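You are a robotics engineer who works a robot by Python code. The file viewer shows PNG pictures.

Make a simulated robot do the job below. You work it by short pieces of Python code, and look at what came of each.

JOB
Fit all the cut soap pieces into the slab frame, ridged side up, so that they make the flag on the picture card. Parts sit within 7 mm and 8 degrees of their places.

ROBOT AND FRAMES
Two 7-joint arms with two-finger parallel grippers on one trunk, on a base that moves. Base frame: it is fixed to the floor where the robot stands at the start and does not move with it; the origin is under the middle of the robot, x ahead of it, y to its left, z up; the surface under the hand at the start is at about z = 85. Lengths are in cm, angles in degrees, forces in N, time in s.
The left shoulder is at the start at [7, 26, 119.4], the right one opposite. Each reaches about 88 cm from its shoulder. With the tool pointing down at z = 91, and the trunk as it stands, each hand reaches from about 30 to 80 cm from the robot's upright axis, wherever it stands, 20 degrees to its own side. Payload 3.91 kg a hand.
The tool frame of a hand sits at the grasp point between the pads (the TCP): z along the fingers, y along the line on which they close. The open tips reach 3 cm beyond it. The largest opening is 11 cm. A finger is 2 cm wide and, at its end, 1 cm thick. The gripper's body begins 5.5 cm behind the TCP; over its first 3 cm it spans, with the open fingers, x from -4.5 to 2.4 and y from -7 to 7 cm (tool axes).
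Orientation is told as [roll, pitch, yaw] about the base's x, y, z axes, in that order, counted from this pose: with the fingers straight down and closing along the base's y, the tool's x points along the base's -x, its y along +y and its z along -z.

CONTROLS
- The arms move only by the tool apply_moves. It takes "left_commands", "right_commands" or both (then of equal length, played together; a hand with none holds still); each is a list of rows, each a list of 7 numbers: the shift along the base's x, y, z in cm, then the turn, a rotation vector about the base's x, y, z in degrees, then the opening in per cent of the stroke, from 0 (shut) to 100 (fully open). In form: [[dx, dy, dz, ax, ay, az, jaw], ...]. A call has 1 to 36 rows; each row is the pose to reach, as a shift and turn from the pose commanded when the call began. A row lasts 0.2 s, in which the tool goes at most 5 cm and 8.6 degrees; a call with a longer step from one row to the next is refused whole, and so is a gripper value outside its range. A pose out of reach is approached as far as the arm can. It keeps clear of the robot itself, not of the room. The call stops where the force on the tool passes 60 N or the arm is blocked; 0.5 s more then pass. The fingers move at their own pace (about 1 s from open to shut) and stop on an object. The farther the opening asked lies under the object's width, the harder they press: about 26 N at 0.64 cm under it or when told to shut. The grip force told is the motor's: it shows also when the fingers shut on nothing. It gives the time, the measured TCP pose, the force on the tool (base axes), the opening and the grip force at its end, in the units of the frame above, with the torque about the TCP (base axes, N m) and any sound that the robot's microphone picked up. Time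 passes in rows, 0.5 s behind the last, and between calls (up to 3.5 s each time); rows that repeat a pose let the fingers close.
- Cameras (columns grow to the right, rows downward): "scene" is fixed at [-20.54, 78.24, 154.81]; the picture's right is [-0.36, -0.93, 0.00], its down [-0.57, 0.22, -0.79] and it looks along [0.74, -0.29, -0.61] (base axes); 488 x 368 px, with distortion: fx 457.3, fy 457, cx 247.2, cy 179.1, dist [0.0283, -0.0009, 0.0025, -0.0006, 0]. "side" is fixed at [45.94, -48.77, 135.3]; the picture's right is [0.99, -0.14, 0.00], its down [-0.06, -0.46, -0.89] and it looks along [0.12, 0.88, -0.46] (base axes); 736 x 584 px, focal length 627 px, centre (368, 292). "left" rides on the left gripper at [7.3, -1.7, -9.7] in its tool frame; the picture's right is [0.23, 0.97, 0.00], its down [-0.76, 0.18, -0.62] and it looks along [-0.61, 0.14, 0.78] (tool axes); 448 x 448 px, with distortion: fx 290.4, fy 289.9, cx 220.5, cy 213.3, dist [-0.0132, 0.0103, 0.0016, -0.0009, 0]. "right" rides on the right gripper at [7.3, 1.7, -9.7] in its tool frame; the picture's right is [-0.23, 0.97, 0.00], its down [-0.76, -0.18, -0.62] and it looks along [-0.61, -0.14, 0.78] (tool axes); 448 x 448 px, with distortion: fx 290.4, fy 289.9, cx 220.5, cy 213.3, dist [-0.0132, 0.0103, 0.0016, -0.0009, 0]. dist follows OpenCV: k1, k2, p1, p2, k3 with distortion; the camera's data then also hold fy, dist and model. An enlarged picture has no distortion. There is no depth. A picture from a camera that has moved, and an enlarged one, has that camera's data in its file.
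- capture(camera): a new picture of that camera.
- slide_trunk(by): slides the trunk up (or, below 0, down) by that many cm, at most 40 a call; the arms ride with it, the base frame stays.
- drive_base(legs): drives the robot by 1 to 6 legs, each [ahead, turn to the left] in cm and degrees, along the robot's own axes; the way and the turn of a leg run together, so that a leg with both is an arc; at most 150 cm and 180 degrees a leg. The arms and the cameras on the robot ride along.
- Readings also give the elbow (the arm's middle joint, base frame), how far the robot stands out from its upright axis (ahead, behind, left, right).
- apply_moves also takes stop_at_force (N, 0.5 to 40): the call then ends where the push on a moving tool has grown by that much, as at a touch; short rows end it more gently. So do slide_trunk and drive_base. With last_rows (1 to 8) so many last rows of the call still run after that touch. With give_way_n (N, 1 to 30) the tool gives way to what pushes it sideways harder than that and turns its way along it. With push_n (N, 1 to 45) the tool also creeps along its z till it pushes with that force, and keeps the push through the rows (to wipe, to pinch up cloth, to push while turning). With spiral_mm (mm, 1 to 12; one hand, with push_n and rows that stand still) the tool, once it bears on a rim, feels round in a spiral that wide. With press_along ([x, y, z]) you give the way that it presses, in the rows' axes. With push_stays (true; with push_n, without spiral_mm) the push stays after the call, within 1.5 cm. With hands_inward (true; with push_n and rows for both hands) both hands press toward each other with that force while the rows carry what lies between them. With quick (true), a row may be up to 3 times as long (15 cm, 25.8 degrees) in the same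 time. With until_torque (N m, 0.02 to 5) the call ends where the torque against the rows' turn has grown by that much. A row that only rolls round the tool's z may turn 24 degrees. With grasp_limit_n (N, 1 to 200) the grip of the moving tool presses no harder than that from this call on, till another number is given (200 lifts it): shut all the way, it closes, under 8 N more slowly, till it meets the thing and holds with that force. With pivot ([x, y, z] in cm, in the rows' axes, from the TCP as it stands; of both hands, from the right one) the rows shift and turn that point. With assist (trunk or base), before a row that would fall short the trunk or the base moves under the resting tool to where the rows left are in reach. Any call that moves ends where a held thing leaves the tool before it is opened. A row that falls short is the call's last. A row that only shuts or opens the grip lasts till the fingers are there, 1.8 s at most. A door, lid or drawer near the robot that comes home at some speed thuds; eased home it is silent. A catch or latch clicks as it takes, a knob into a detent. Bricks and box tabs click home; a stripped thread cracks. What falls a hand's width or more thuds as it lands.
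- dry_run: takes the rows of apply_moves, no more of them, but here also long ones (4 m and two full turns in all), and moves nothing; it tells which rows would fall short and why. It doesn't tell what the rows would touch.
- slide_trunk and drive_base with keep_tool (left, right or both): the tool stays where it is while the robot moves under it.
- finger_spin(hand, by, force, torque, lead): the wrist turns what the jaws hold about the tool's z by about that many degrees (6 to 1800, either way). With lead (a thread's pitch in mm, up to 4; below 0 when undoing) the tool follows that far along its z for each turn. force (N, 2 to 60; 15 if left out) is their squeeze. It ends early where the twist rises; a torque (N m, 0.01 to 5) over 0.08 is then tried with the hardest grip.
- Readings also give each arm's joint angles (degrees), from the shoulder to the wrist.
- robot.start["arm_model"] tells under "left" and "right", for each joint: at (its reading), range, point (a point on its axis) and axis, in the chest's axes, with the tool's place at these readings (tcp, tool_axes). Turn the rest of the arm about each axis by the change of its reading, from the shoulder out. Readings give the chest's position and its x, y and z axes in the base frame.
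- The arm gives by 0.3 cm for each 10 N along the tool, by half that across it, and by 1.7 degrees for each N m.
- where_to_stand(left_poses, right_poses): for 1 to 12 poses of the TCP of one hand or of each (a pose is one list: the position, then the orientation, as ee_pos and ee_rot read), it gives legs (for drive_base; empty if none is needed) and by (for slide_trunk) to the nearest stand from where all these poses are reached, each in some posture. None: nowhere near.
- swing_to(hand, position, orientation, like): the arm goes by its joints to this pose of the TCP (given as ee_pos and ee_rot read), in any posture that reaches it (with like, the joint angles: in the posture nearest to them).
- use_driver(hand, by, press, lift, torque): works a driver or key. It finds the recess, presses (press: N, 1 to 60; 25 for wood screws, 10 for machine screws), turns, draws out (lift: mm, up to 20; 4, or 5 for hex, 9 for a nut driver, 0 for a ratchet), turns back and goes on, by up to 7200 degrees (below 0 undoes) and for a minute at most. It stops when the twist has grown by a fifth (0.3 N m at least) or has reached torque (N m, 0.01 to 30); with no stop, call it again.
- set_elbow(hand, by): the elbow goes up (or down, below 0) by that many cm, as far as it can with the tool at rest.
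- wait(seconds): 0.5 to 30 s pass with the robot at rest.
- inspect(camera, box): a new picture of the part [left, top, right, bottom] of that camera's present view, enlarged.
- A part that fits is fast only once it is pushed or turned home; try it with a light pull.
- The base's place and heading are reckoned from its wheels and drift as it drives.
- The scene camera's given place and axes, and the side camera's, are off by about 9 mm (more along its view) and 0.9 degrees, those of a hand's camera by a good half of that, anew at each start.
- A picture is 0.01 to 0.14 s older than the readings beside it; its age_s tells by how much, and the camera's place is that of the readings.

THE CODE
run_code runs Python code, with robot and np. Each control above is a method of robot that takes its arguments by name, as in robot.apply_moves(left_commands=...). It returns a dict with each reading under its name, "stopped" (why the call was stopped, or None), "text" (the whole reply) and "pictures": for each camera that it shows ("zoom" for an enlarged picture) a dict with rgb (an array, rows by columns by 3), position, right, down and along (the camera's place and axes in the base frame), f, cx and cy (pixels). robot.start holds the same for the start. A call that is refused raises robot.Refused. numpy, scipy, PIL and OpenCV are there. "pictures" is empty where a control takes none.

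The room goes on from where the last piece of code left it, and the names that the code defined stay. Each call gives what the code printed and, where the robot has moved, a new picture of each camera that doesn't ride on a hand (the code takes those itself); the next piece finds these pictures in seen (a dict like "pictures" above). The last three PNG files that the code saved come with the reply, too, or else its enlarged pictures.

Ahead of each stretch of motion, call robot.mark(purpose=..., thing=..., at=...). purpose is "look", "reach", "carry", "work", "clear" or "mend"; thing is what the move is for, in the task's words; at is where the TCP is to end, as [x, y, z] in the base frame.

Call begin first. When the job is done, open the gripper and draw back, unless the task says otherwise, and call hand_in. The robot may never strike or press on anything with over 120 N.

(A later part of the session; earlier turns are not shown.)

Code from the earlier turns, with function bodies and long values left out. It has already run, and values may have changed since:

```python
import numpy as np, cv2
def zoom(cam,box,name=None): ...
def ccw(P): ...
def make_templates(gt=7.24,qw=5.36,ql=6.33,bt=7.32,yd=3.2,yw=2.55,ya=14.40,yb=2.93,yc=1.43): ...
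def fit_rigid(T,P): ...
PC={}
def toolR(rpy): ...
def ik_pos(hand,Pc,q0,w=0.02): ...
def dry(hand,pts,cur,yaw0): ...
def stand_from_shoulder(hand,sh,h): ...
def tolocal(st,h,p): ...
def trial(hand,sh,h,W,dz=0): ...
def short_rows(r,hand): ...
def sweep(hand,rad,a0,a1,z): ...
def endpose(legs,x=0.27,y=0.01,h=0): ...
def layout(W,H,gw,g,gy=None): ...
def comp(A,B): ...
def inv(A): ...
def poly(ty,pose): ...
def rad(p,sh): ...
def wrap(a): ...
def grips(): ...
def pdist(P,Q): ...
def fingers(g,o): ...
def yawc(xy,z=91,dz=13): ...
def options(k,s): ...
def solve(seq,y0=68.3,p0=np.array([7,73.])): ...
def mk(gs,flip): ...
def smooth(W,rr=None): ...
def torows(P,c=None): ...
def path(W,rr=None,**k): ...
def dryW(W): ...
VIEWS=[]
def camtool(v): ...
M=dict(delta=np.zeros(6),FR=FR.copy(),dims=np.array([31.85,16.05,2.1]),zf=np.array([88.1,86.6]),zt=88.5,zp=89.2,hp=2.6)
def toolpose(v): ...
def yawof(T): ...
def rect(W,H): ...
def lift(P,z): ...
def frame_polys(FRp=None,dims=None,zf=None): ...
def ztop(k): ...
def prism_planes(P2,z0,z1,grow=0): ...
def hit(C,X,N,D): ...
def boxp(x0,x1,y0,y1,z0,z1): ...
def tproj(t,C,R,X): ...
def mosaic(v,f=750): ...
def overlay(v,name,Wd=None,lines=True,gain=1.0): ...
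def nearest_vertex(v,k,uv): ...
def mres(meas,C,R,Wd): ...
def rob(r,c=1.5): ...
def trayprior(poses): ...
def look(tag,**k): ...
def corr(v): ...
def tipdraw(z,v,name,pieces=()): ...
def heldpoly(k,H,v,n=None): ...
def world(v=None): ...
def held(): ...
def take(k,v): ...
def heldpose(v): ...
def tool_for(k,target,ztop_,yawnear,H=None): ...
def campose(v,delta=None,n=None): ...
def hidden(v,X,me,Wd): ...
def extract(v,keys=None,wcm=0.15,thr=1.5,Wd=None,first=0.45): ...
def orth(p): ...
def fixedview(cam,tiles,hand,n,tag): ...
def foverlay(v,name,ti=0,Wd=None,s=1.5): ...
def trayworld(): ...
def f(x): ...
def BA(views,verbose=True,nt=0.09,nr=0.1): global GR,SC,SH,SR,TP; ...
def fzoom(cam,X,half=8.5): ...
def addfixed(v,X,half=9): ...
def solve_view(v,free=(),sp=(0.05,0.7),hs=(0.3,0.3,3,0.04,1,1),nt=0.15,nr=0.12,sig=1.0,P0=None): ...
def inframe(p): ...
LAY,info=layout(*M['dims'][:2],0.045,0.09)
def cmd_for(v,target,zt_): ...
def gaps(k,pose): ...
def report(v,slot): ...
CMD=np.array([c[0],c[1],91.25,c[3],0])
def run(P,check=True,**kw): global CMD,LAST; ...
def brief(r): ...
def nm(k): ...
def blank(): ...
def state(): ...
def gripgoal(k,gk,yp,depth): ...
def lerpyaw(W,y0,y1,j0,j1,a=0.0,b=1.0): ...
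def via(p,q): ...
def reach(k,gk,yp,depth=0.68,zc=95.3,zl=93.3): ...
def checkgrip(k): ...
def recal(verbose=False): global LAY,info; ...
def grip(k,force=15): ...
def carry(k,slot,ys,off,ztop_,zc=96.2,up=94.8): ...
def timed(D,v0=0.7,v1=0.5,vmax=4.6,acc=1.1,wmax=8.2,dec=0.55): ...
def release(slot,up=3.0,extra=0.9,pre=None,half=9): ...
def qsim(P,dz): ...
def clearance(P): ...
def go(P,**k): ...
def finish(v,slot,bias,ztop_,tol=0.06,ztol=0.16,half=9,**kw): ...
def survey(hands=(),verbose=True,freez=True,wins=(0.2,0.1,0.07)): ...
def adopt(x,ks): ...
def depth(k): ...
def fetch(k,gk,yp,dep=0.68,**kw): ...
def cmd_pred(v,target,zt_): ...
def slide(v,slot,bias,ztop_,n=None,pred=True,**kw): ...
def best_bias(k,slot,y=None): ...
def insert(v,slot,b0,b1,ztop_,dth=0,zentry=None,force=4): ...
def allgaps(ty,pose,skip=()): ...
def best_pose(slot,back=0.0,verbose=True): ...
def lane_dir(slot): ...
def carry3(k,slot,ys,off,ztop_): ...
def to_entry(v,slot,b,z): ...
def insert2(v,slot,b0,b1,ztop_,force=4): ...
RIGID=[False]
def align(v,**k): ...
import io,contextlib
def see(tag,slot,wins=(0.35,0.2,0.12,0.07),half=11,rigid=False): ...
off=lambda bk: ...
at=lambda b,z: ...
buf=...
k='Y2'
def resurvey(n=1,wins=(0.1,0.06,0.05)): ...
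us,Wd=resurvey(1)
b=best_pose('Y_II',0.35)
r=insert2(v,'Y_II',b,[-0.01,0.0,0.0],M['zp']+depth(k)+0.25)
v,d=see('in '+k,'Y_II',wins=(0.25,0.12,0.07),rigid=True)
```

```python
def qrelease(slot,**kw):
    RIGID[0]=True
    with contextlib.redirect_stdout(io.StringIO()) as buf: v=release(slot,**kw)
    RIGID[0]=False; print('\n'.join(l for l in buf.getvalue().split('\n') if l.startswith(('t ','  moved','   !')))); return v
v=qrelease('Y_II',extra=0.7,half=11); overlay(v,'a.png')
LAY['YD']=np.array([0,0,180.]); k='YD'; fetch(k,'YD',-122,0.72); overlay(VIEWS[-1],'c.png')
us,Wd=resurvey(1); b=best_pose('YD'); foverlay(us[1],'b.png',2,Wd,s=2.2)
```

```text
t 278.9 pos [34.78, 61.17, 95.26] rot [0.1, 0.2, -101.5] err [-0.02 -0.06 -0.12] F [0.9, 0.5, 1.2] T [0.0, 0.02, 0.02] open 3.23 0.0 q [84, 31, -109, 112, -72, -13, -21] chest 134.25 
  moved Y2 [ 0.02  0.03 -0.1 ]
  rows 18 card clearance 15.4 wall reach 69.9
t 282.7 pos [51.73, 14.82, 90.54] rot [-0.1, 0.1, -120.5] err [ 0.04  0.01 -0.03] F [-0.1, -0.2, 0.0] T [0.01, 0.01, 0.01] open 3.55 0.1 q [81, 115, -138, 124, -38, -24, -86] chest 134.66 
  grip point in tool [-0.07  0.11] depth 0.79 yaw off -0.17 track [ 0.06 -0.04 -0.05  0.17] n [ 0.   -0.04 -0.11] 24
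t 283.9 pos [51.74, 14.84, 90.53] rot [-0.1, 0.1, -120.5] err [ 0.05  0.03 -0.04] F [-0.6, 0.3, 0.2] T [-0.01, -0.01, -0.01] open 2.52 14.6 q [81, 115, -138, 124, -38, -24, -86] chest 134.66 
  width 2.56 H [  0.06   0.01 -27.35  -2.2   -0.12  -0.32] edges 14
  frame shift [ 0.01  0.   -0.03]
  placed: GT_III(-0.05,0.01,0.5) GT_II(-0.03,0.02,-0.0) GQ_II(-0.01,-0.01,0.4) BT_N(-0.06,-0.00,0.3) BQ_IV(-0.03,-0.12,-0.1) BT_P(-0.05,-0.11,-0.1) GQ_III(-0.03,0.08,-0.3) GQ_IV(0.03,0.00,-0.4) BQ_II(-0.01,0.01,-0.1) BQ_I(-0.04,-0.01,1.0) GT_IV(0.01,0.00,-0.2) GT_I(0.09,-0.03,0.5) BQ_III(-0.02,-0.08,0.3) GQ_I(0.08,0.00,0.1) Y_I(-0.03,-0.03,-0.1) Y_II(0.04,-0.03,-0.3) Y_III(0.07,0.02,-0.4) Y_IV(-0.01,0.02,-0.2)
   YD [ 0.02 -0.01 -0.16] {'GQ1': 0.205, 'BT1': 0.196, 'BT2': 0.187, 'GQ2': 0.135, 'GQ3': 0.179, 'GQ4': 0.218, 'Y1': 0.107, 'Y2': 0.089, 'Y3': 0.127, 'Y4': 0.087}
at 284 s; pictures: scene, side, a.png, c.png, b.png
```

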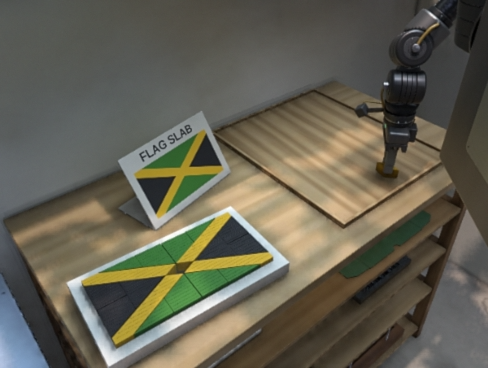

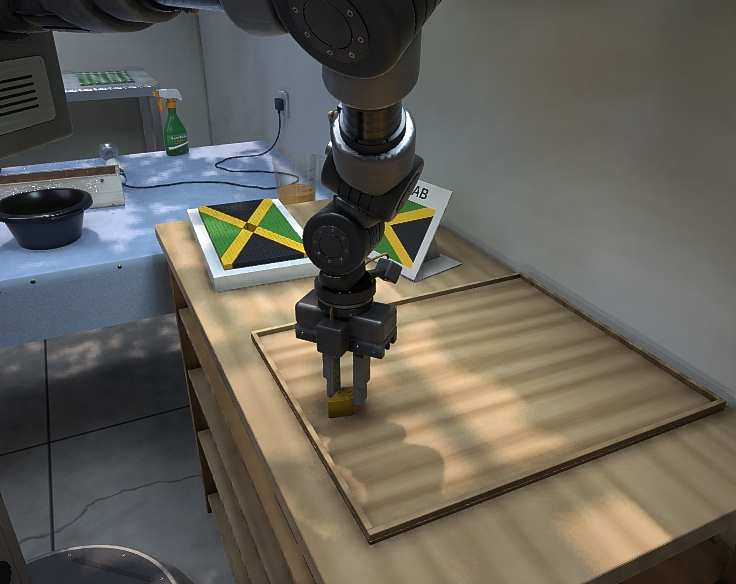

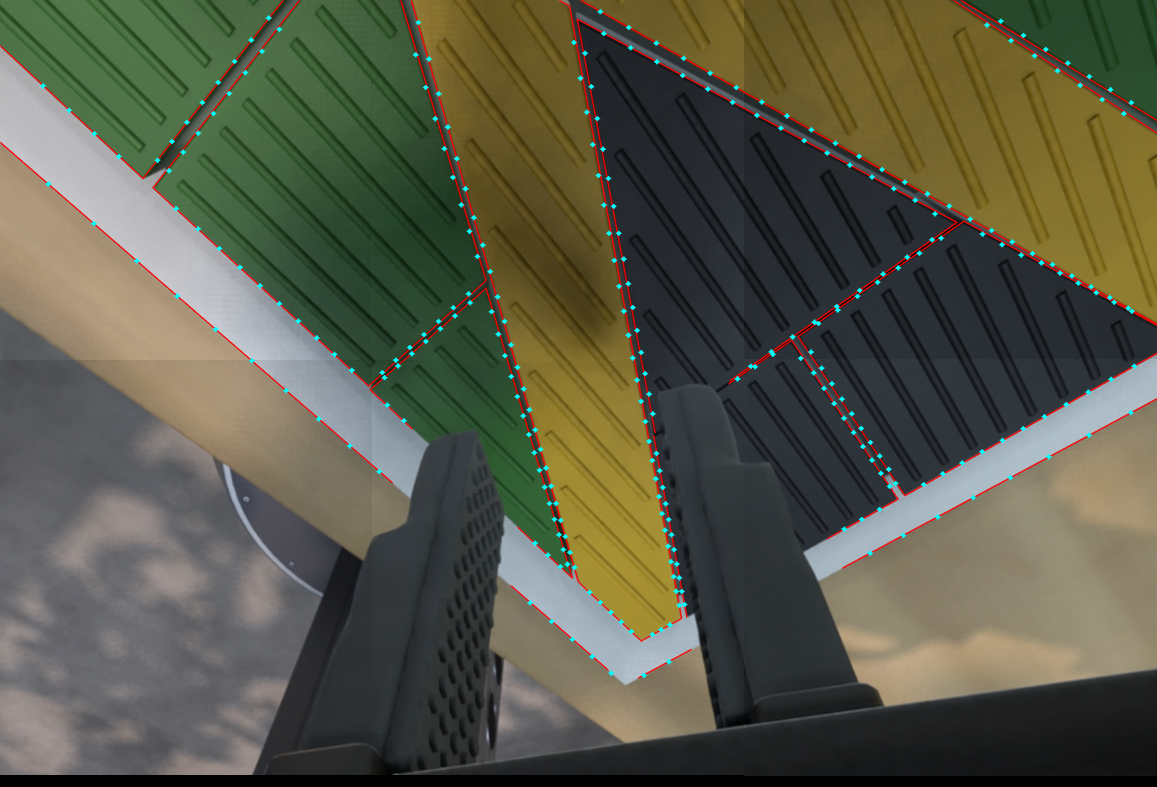

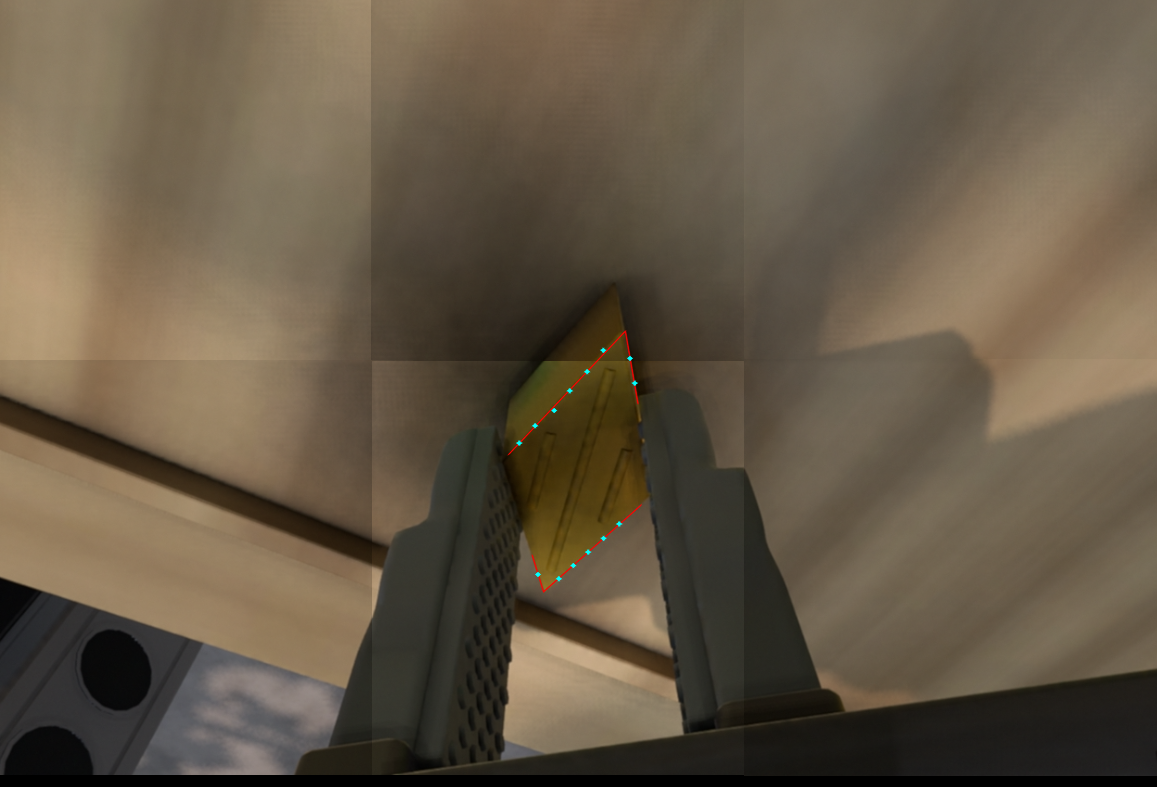

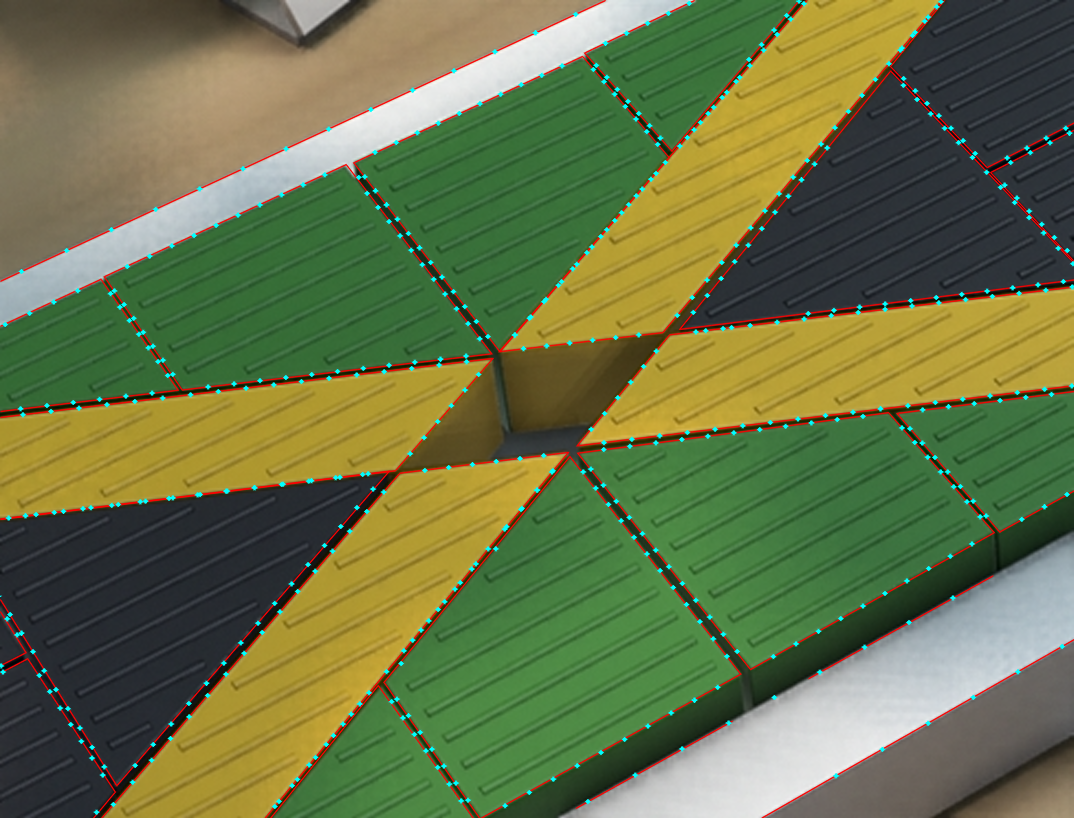

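```python
go(carry3('YD','YD',-50,b,M['zp']+2.67+0.5))
v,d=see('hover YD','YD',rigid=True)
print(CMD)
overlay(v,'c.png')
try:
    foverlay(v['fx'][0],'b.png')
except Exception as e:
    print('fov',e)
```

```text
rows 20 card clearance 11.5 wall reach 68.4
t 288.3 pos [36.8, 70.5, 94.41] rot [0.3, 0.0, -47.5] err [ 0.2  -0.04 -0.04] F [-0.6, 0.3, -0.6] T [0.01, 0.02, 0.01] open 2.5 14.8 q [84, 24, -107, 88, -70, -5, -90] chest 134.0 
  n [ 0.05 -0.16  0.06  0.02  0.01 -0.06] sd [0.01 0.01 0.01] track [ 0.13 -0.15 -0.    0.06]
  H [  0.09  -0.04 -26.38  -2.21   0.42   0.01] sd [0.02 0.01 0.29 0.02 0.76 0.52]
  own edges ['14/0.03', '9/0.09', '7/0.47']
  held off slot [-0.02 -0.    0.87] top z 92.24 tilt [-0.39 -0.48] gaps {'GQ1': 0.183, 'BT1': 0.226, 'BT2': 0.261, 'GQ2': 0.134, 'GQ3': 0.196, 'GQ4': 0.247, 'Y1': 0.083, 'Y2': 0.054, 'Y3': 0.066, 'Y4': 0.102}
[ 36.6   70.54  94.45 -47.51   0.  ]
at 288 s; pictures: scene, side, c.png, b.png
```

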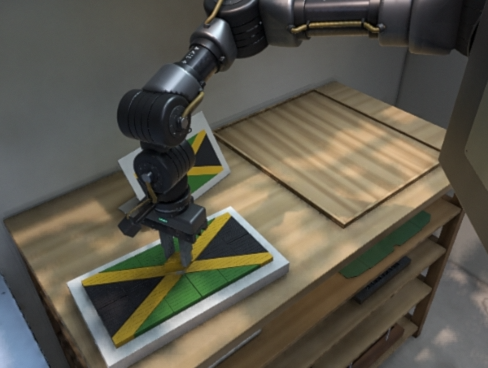

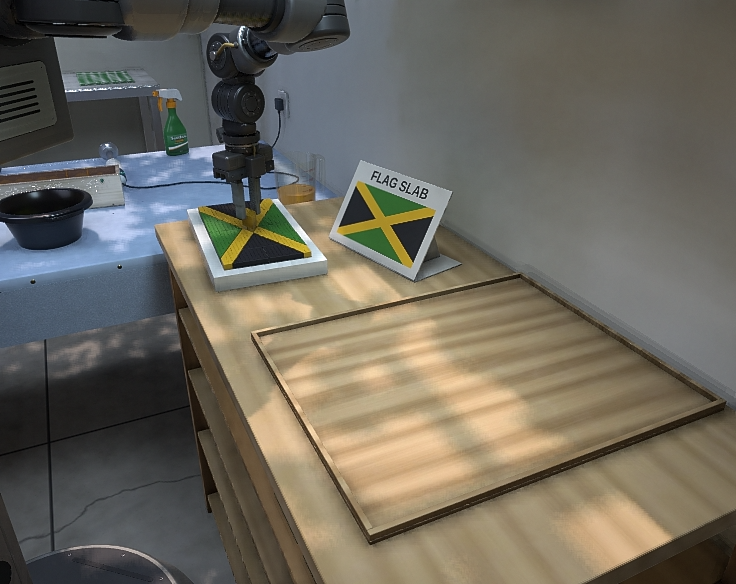

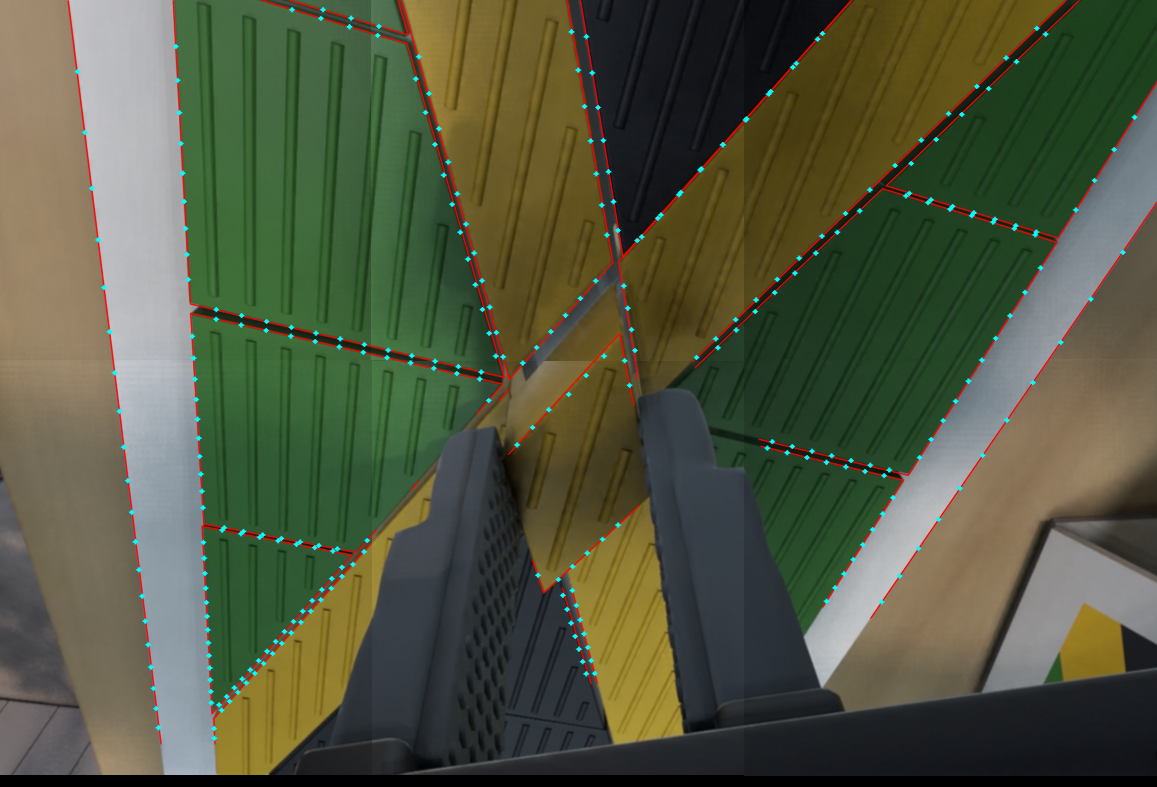

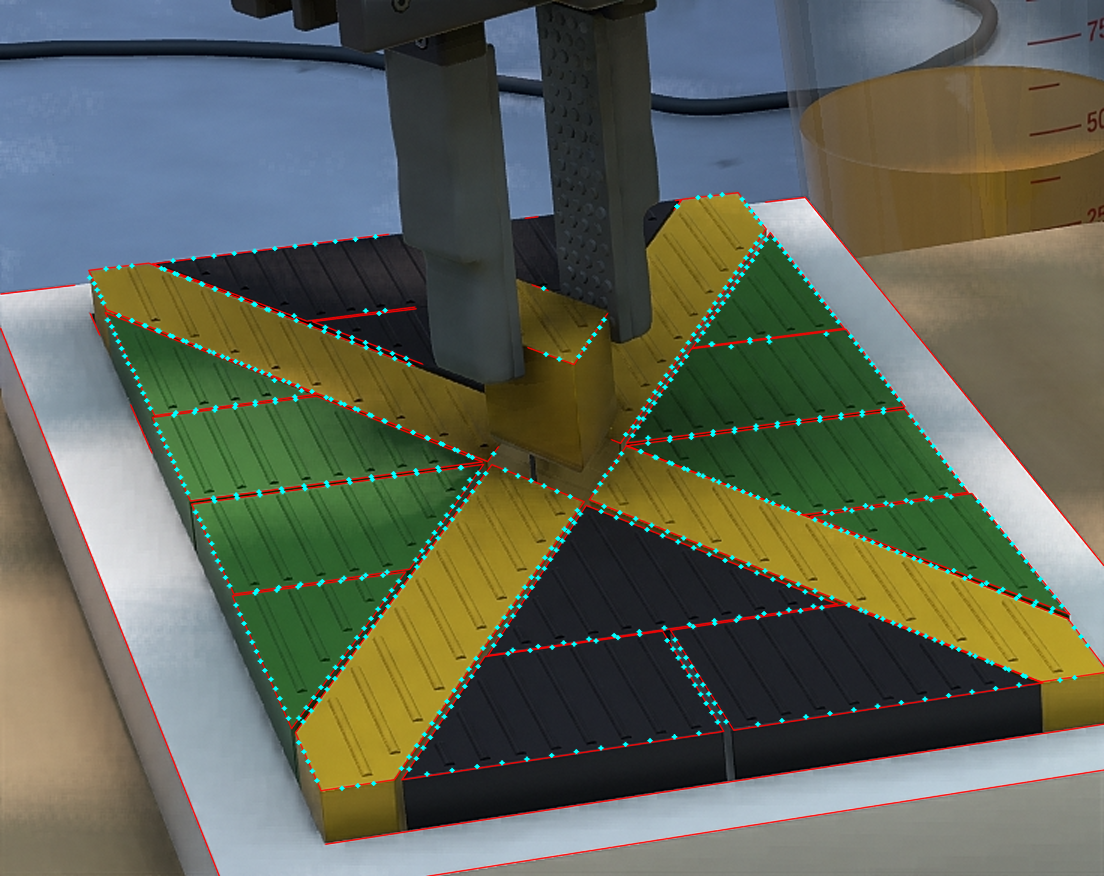

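```python
r=to_entry(v,'YD',b,M['zp']+2.67+0.03)
v,d=see('entry YD','YD',wins=(0.25,0.12,0.07),rigid=True)
print(CMD, depth('YD'))
overlay(v,'c.png')
foverlay(v['fx'][0],'b.png')
```

```text
t 289.5 pos [36.67, 70.48, 93.99] rot [0.2, 0.1, -48.4] err [ 0.08 -0.09 -0.  ] F [-0.4, -0.4, -0.4] T [0.03, 0.0, -0.03] open 2.5 15.1 q [83, 24, -107, 88, -70, -5, -90] chest 134.0 
  n [ 0.12  0.05 -0.08  0.01  0.    0.  ] sd [0.01 0.01 0.01] track [ 0.13 -0.1  -0.01  0.09]
  H [  0.08  -0.04 -26.23  -2.2    0.37   0.16] sd [0.02 0.01 0.27 0.02 0.8  0.55]
  own edges ['14/0.04', '9/0.05', '7/0.41']
  held off slot [ 0.07 -0.01  0.02] top z 91.78 tilt [-0.3  -0.59] gaps {'GQ1': 0.23, 'BT1': 0.242, 'BT2': 0.17, 'GQ2': 0.161, 'GQ3': 0.154, 'GQ4': 0.205, 'Y1': 0.088, 'Y2': 0.116, 'Y3': 0.14, 'Y4': 0.055}
[ 36.59  70.57  93.99 -48.54   0.  ] 0.8035548672637578
at 290 s; pictures: scene, side, c.png, b.png
```

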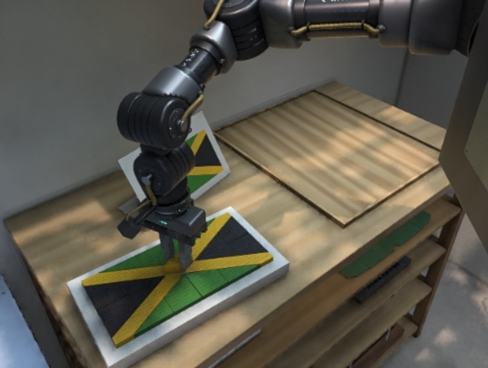

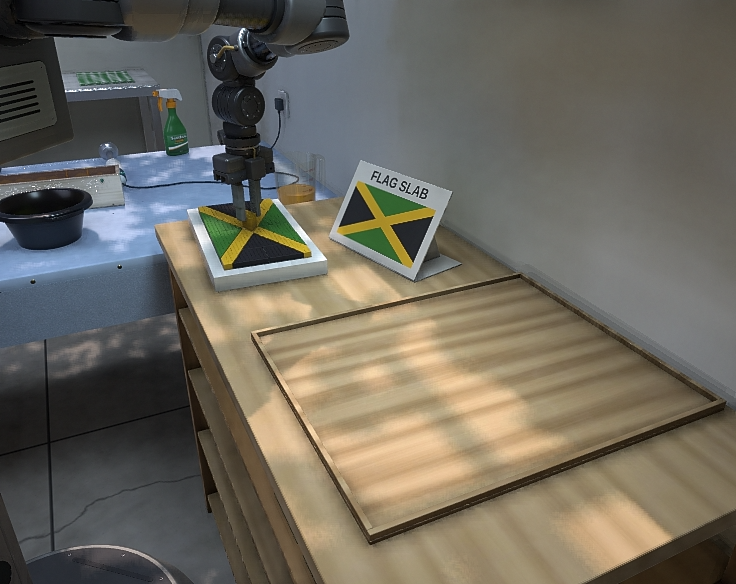

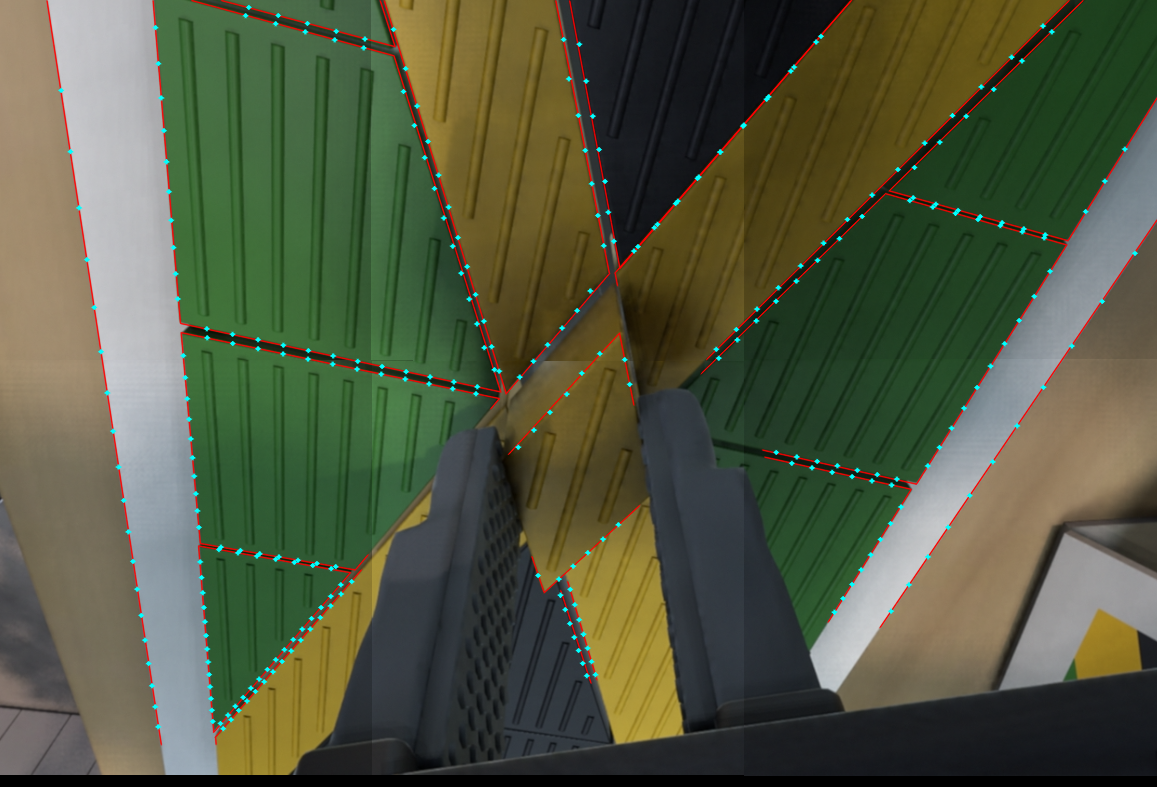

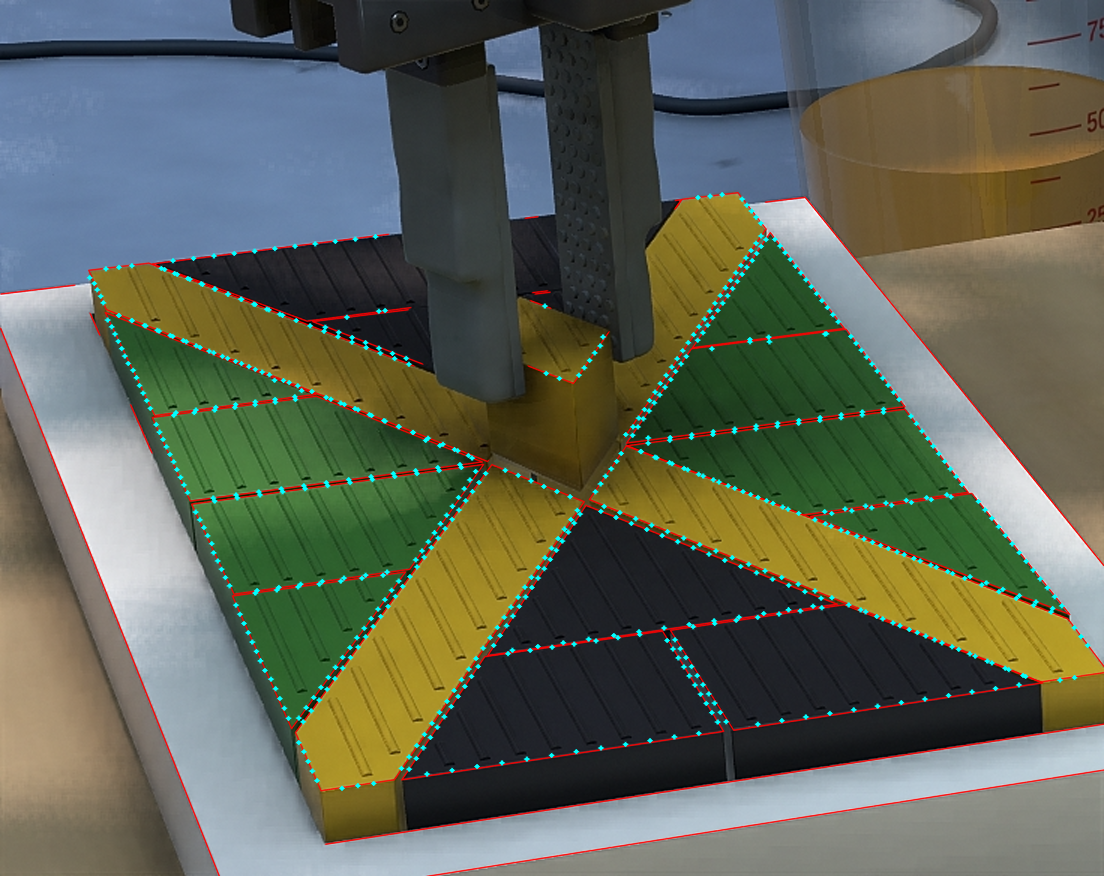

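```python
r=insert2(v,'YD',b,b,M['zp']+depth('YD')+0.25)
print(r['stopped'] if isinstance(r,dict) else r)
v,d=see('in YD','YD',wins=(0.25,0.12,0.07),rigid=True)
print(CMD)
overlay(v,'c.png')
foverlay(v['fx'][0],'b.png')
```

```text
t 291.7 pos [36.91, 70.59, 92.37] rot [0.2, 0.0, -49.0] err [0.31 0.07 0.01] F [-0.6, 0.4, -0.4] T [-0.06, 0.02, -0.01] open 2.5 14.6 q [82, 23, -108, 86, -68, -6, -90] chest 134.0 
None
  n [ 0.04 -0.07 -0.13 -0.01 -0.01 -0.01] sd [0.01 0.   0.01] track [ 0.12  0.02 -0.05 -0.19]
  H [  0.07   0.01 -27.44  -2.24   0.05  -0.42] sd [0.02 0.01 0.29 0.02 0.78 0.5 ]
  own edges ['14/0.12', '9/0.08', '7/0.17']
  held off slot [ 0.14 -0.06 -1.65] top z 90.08 tilt [-0.45  0.2 ] gaps {'GQ1': 0.317, 'BT1': 0.241, 'BT2': 0.093, 'GQ2': 0.136, 'GQ3': 0.105, 'GQ4': 0.255, 'Y1': 0.088, 'Y2': 0.135, 'Y3': 0.139, 'Y4': -0.074}
[ 36.6   70.52  92.36 -48.72   0.  ]
at 292 s; pictures: scene, side, c.png, b.png
```

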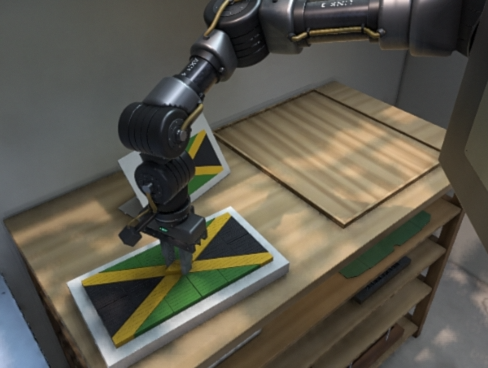

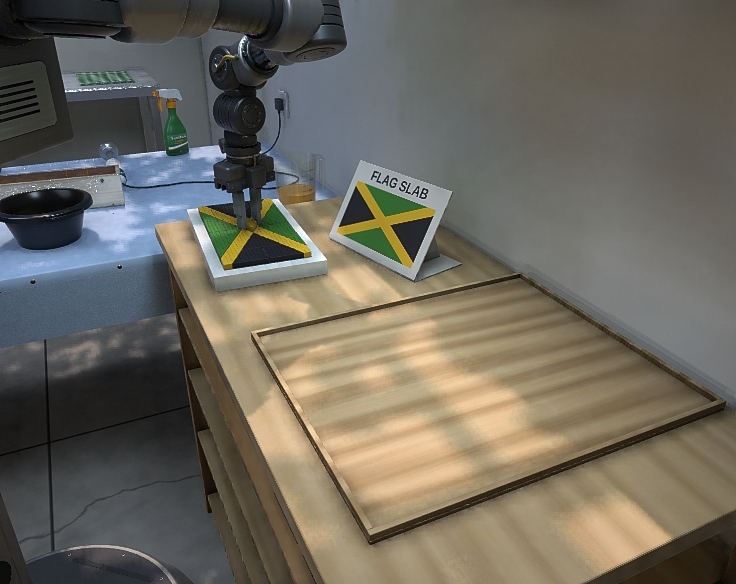

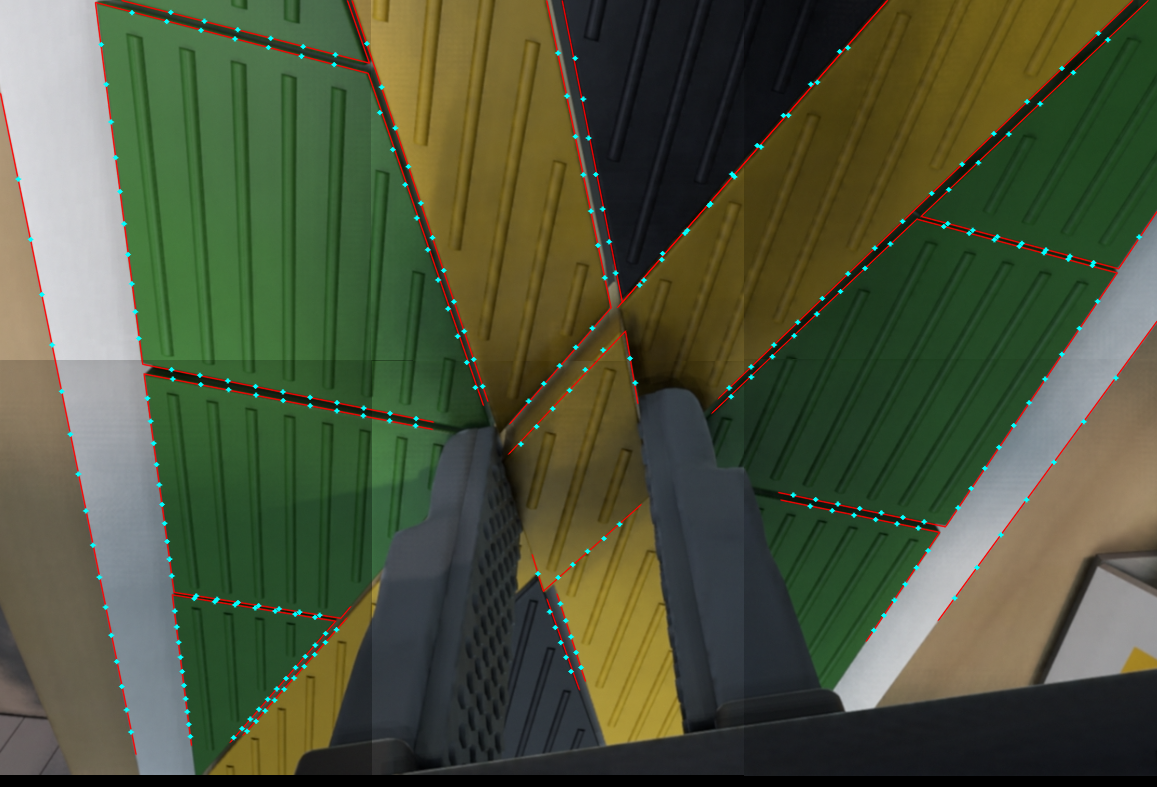

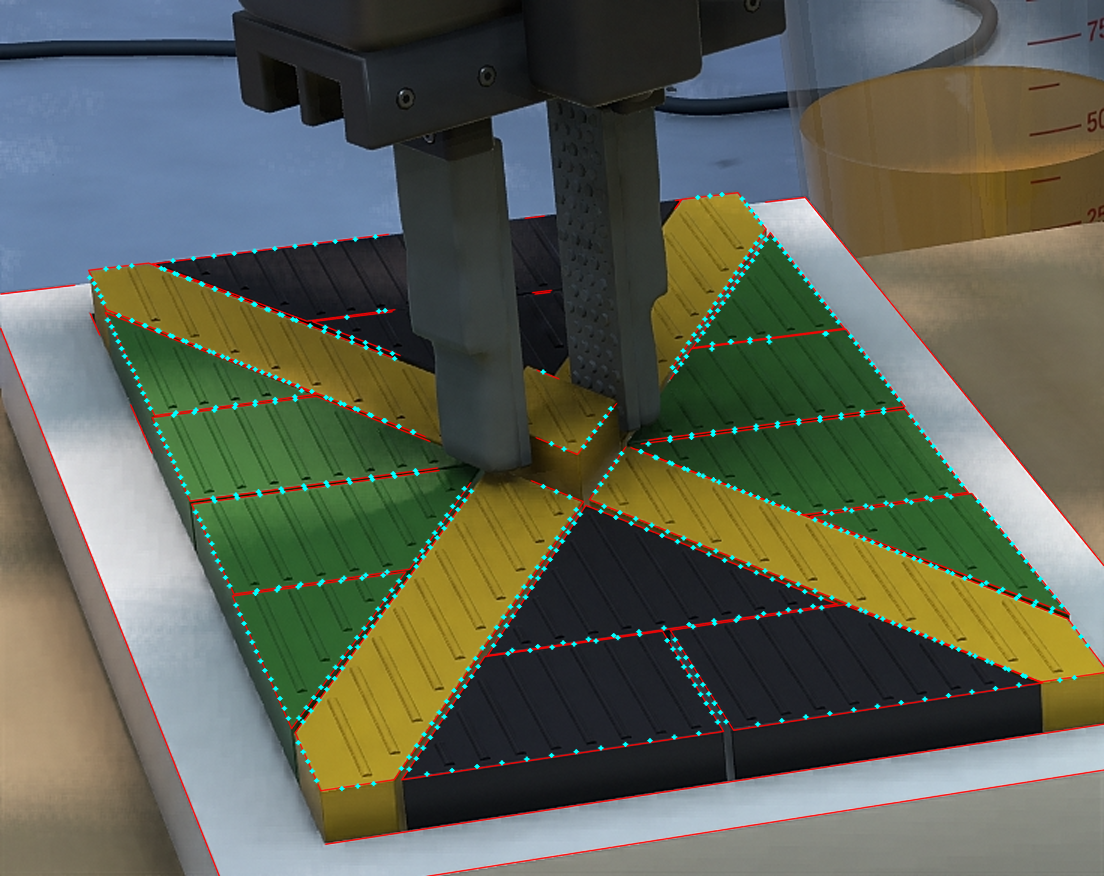

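```python
v=qrelease('YD',extra=0.7,half=11)
print(CMD)
try:
    overlay(v,'c.png')
    foverlay(v['fx'][0],'b.png')
except Exception as e:
    print(e)
```

```text
t 293.3 pos [36.48, 70.36, 95.63] rot [0.3, 0.1, -49.0] err [-0.12 -0.16  0.27] F [-0.9, -1.0, -0.9] T [0.01, -0.01, -0.04] open 3.2 0.0 q [85, 24, -106, 90, -72, -5, -88] chest 134.0 
  moved YD [-0.02 -0.02  1.38]
[ 36.6   70.52  95.36 -48.72  29.09]
at 293 s; pictures: scene, side, c.png, b.png
```

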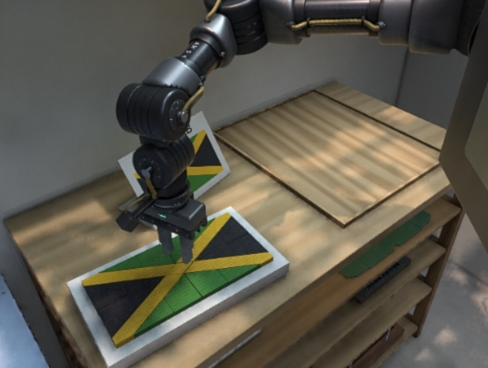

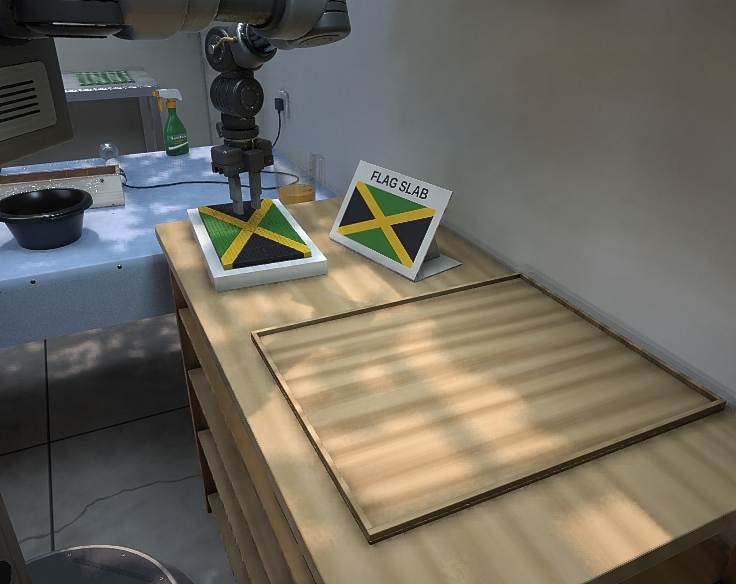

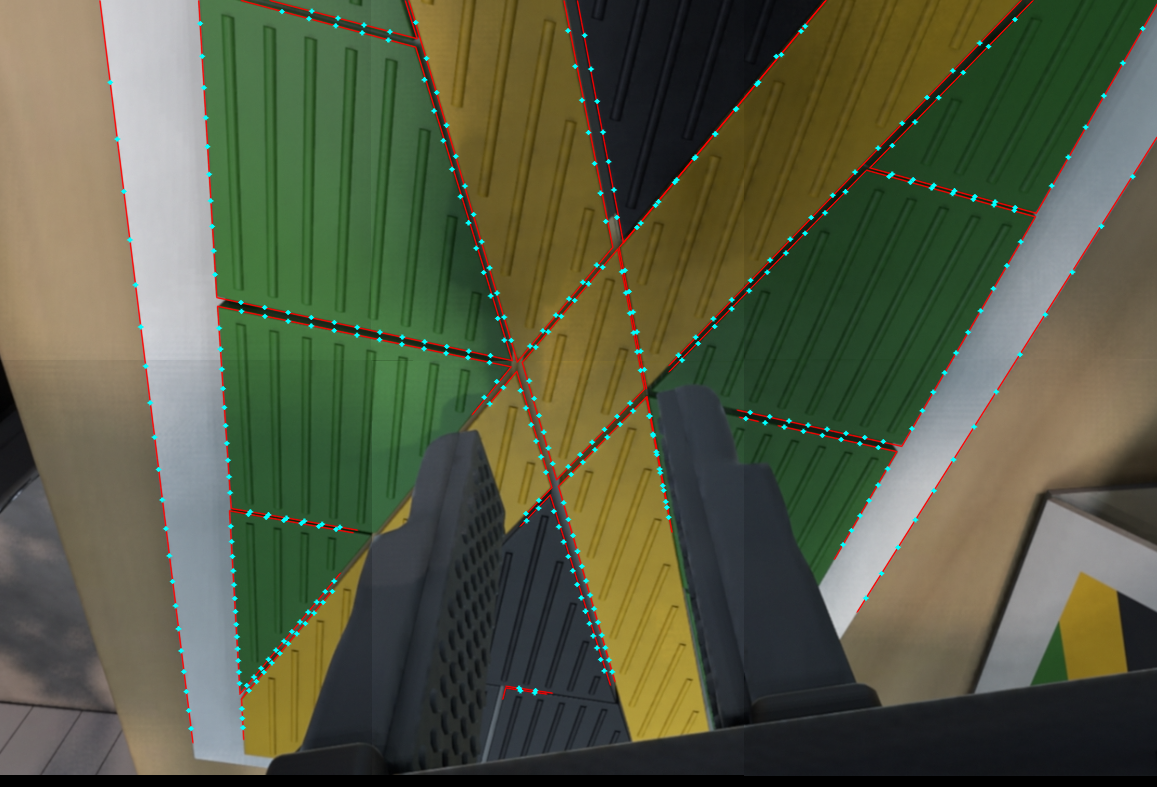

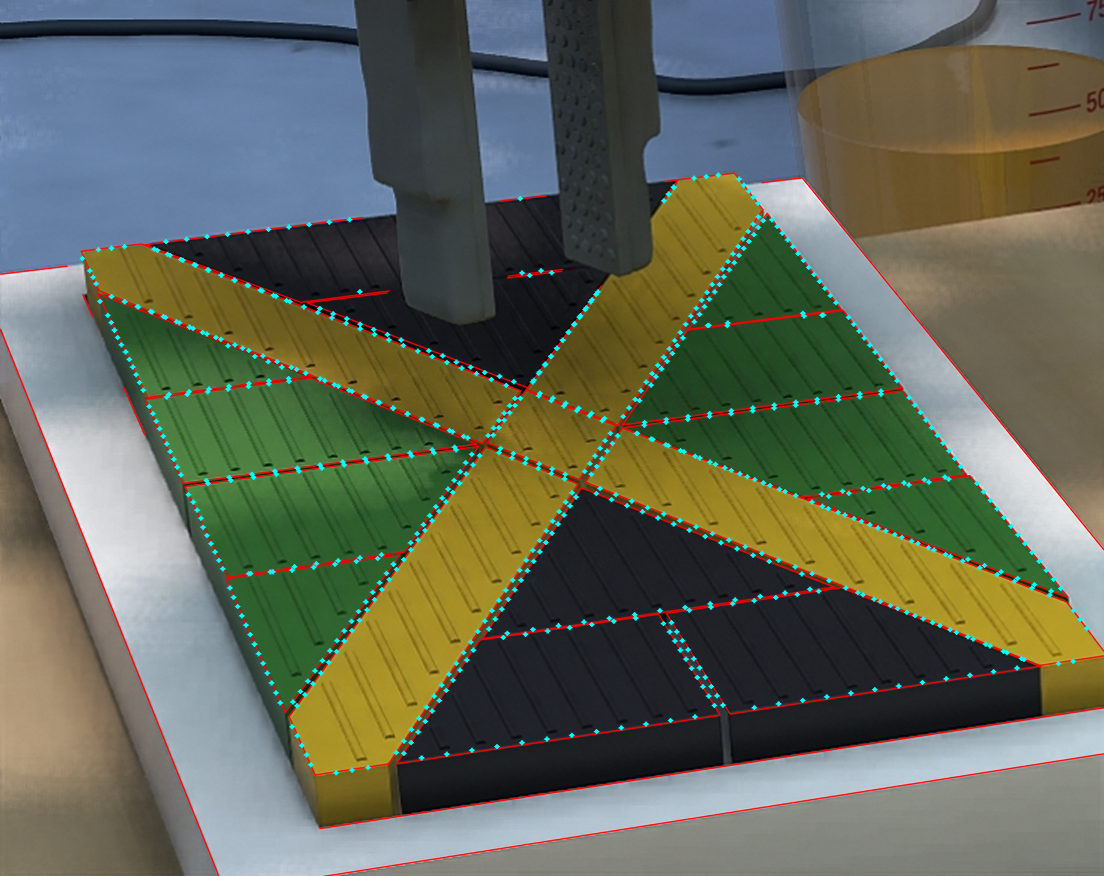

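```python
P=path([(CMD[0]+1.0,CMD[1]-2.5,103,CMD[3],60),(46,46,110,CMD[3],100)])
print(np.round(np.array(P),1))
```

```text
[[ 36.7  70.2  96.4 -48.7  33.4]
 [ 37.1  69.3  98.3 -48.7  41.1]
 [ 37.8  67.6 100.7 -48.7  51.4]
 [ 38.9  64.7 103.2 -48.7  62.7]
 [ 40.2  61.1 105.1 -48.7  72.2]
 [ 41.7  57.3 106.4 -48.7  79.4]
 [ 42.9  54.1 107.4 -48.7  85.3]
 [ 43.9  51.4 108.3 -48.7  90.1]
 [ 44.7  49.4 108.9 -48.7  93.9]
 [ 45.3  47.8 109.4 -48.7  96.7]
 [ 45.7  46.8 109.7 -48.7  98.5]
 [ 45.9  46.3 109.9 -48.7  99.5]
 [ 46.   46.  110.  -48.7 100. ]]
at 293 s; pictures: none, as the robot has not moved
```

```python
robot.mark(purpose='clear',thing='slab frame with the finished flag',at=[46,46,110])
go(P)
us,x,ks,Wd=survey(wins=(0.1,0.06,0.05))
print(len(ks))
zoom('side',[170,150,460,305],'a.png')
zoom('scene',[55,190,305,368],'b.png')
zoom('side',[175,190,340,300],'c.png')
```

```text
rows 13 card clearance 13.7 wall reach 66.2
t 296.3 pos [46.26, 45.93, 110.13] rot [0.1, -0.1, -48.9] err [ 0.26 -0.07  0.13] F [-0.4, 0.1, 0.2] T [0.01, 0.0, -0.02] open 11.0 0.0 q [120, 63, -122, 142, -77, 4, -78] chest 133.81 
  frame shift [ 0.01  0.   -0.02]
   GT1 GT_III [-0.08  0.01  0.3 ] dz -0.036 [35, 0]
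   GT2 GT_II [-0.03  0.02 -0.06] dz 0.005 [35, 35]
   GQ1 GQ_II [-0.02 -0.    0.55] dz 0.011 [40, 40]
   BT1 BT_N [-0.05  0.02  0.23] dz -0.001 [41, 43]
   YD YD [ 0.1  -0.02 -0.11] dz 0.009 [24, 19]
   BQ1 BQ_IV [-0.02 -0.11 -0.3 ] dz 0.001 [6, 40]
   BT2 BT_P [-0.06 -0.11 -0.01] dz -0.005 [32, 43]
   GQ2 GQ_III [-0.03  0.07 -0.25] dz 0.001 [40, 6]
   GQ3 GQ_IV [ 0.03  0.04 -0.85] dz 0.004 [37, 31]
   BQ2 BQ_II [-0.02  0.01 -0.1 ] dz -0.004 [40, 40]
   BQ3 BQ_I [-0.02  0.11  0.07] dz -0.004 [25, 30]
   GT3 GT_IV [ 0.01  0.01 -0.17] dz -0.002 [35, 35]
   GT4 GT_I [0.1  0.02 0.66] dz 0.08 [34, 35]
   BQ4 BQ_III [-0.01 -0.08  0.37] dz -0.002 [38, 40]
   GQ4 GQ_I [ 0.07 -0.01  0.29] dz 0.007 [40, 40]
   Y1 Y_I [-0.02 -0.02 -0.07] dz -0.002 [66, 66]
   Y2 Y_II [ 0.03  0.   -0.12] dz 0.002 [66, 66]
   Y3 Y_III [ 0.08  0.02 -0.43] dz -0.011 [66, 34]
   Y4 Y_IV [ 0.03  0.   -0.01] dz 0.005 [54, 66]
19
at 296 s; pictures: scene, side, a.png, b.png, c.png
```

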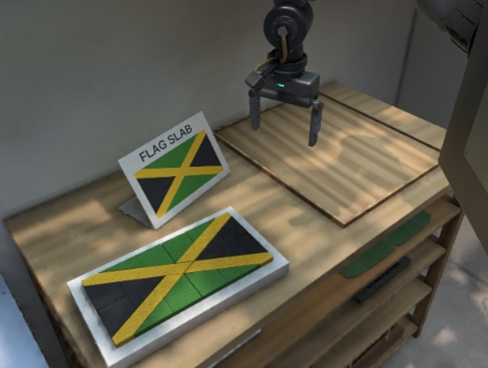

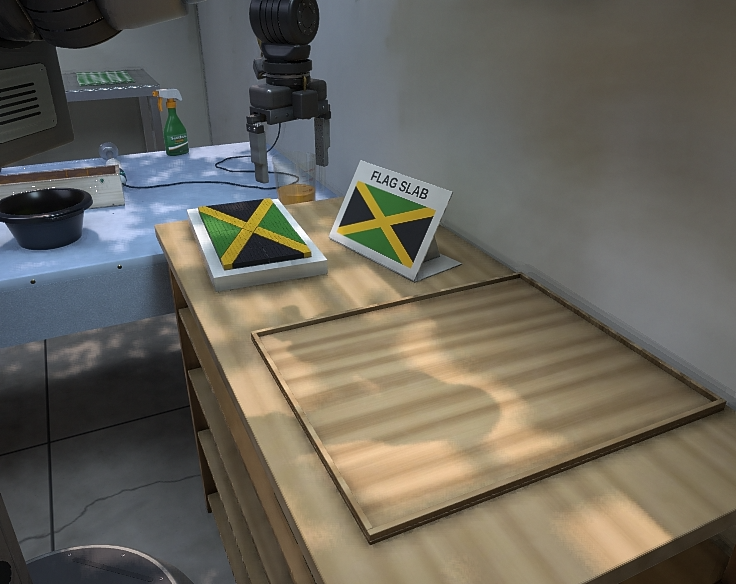

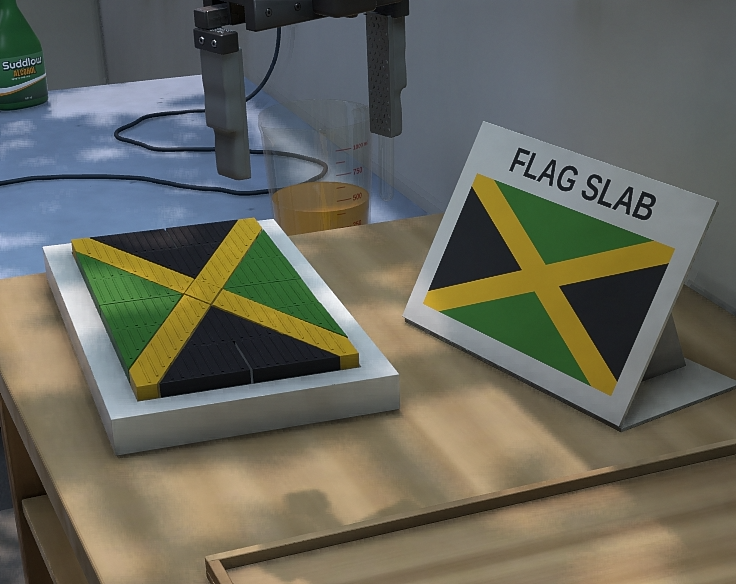

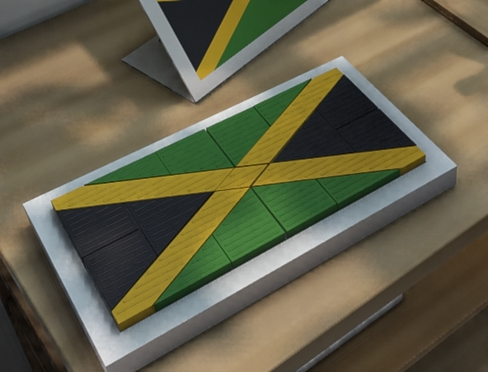

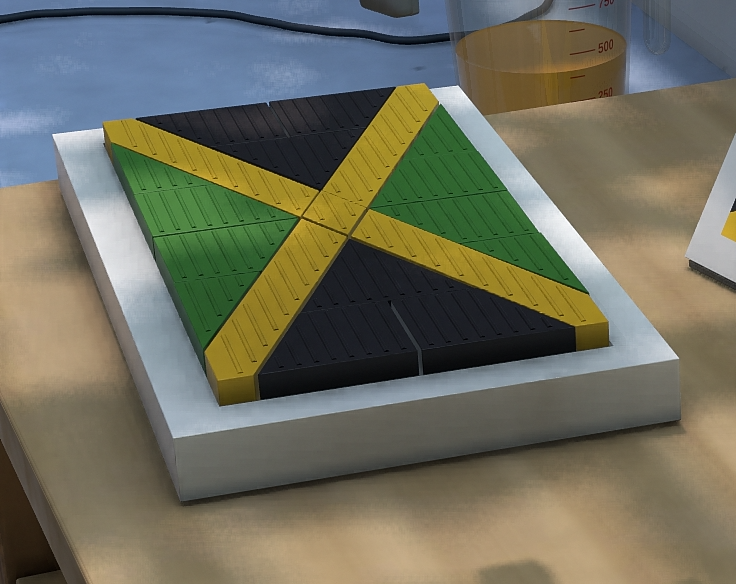

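```python
X=np.r_[PC['GT4']['pose'][:2],89.1]
print(X)
from PIL import Image
for cam,fn in (('side','a.png'),('scene','b.png')):
    z=fzoom(cam,X,6)
    try:
        Image.fromarray(np.asarray(z['rgb']).astype('uint8')).resize((z['rgb'].shape[1]*3//2,z['rgb'].shape[0]*3//2),Image.LANCZOS).save(fn)
    except Exception as e:
        print(type(z), e)
c=robot.capture(camera='right')['pictures']['right']
Image.fromarray(c['rgb']).resize((896,896),Image.LANCZOS).save('c.png')
```

```text
[28.13 76.29 89.1 ]
at 296 s; pictures: a.png, b.png, c.png
```

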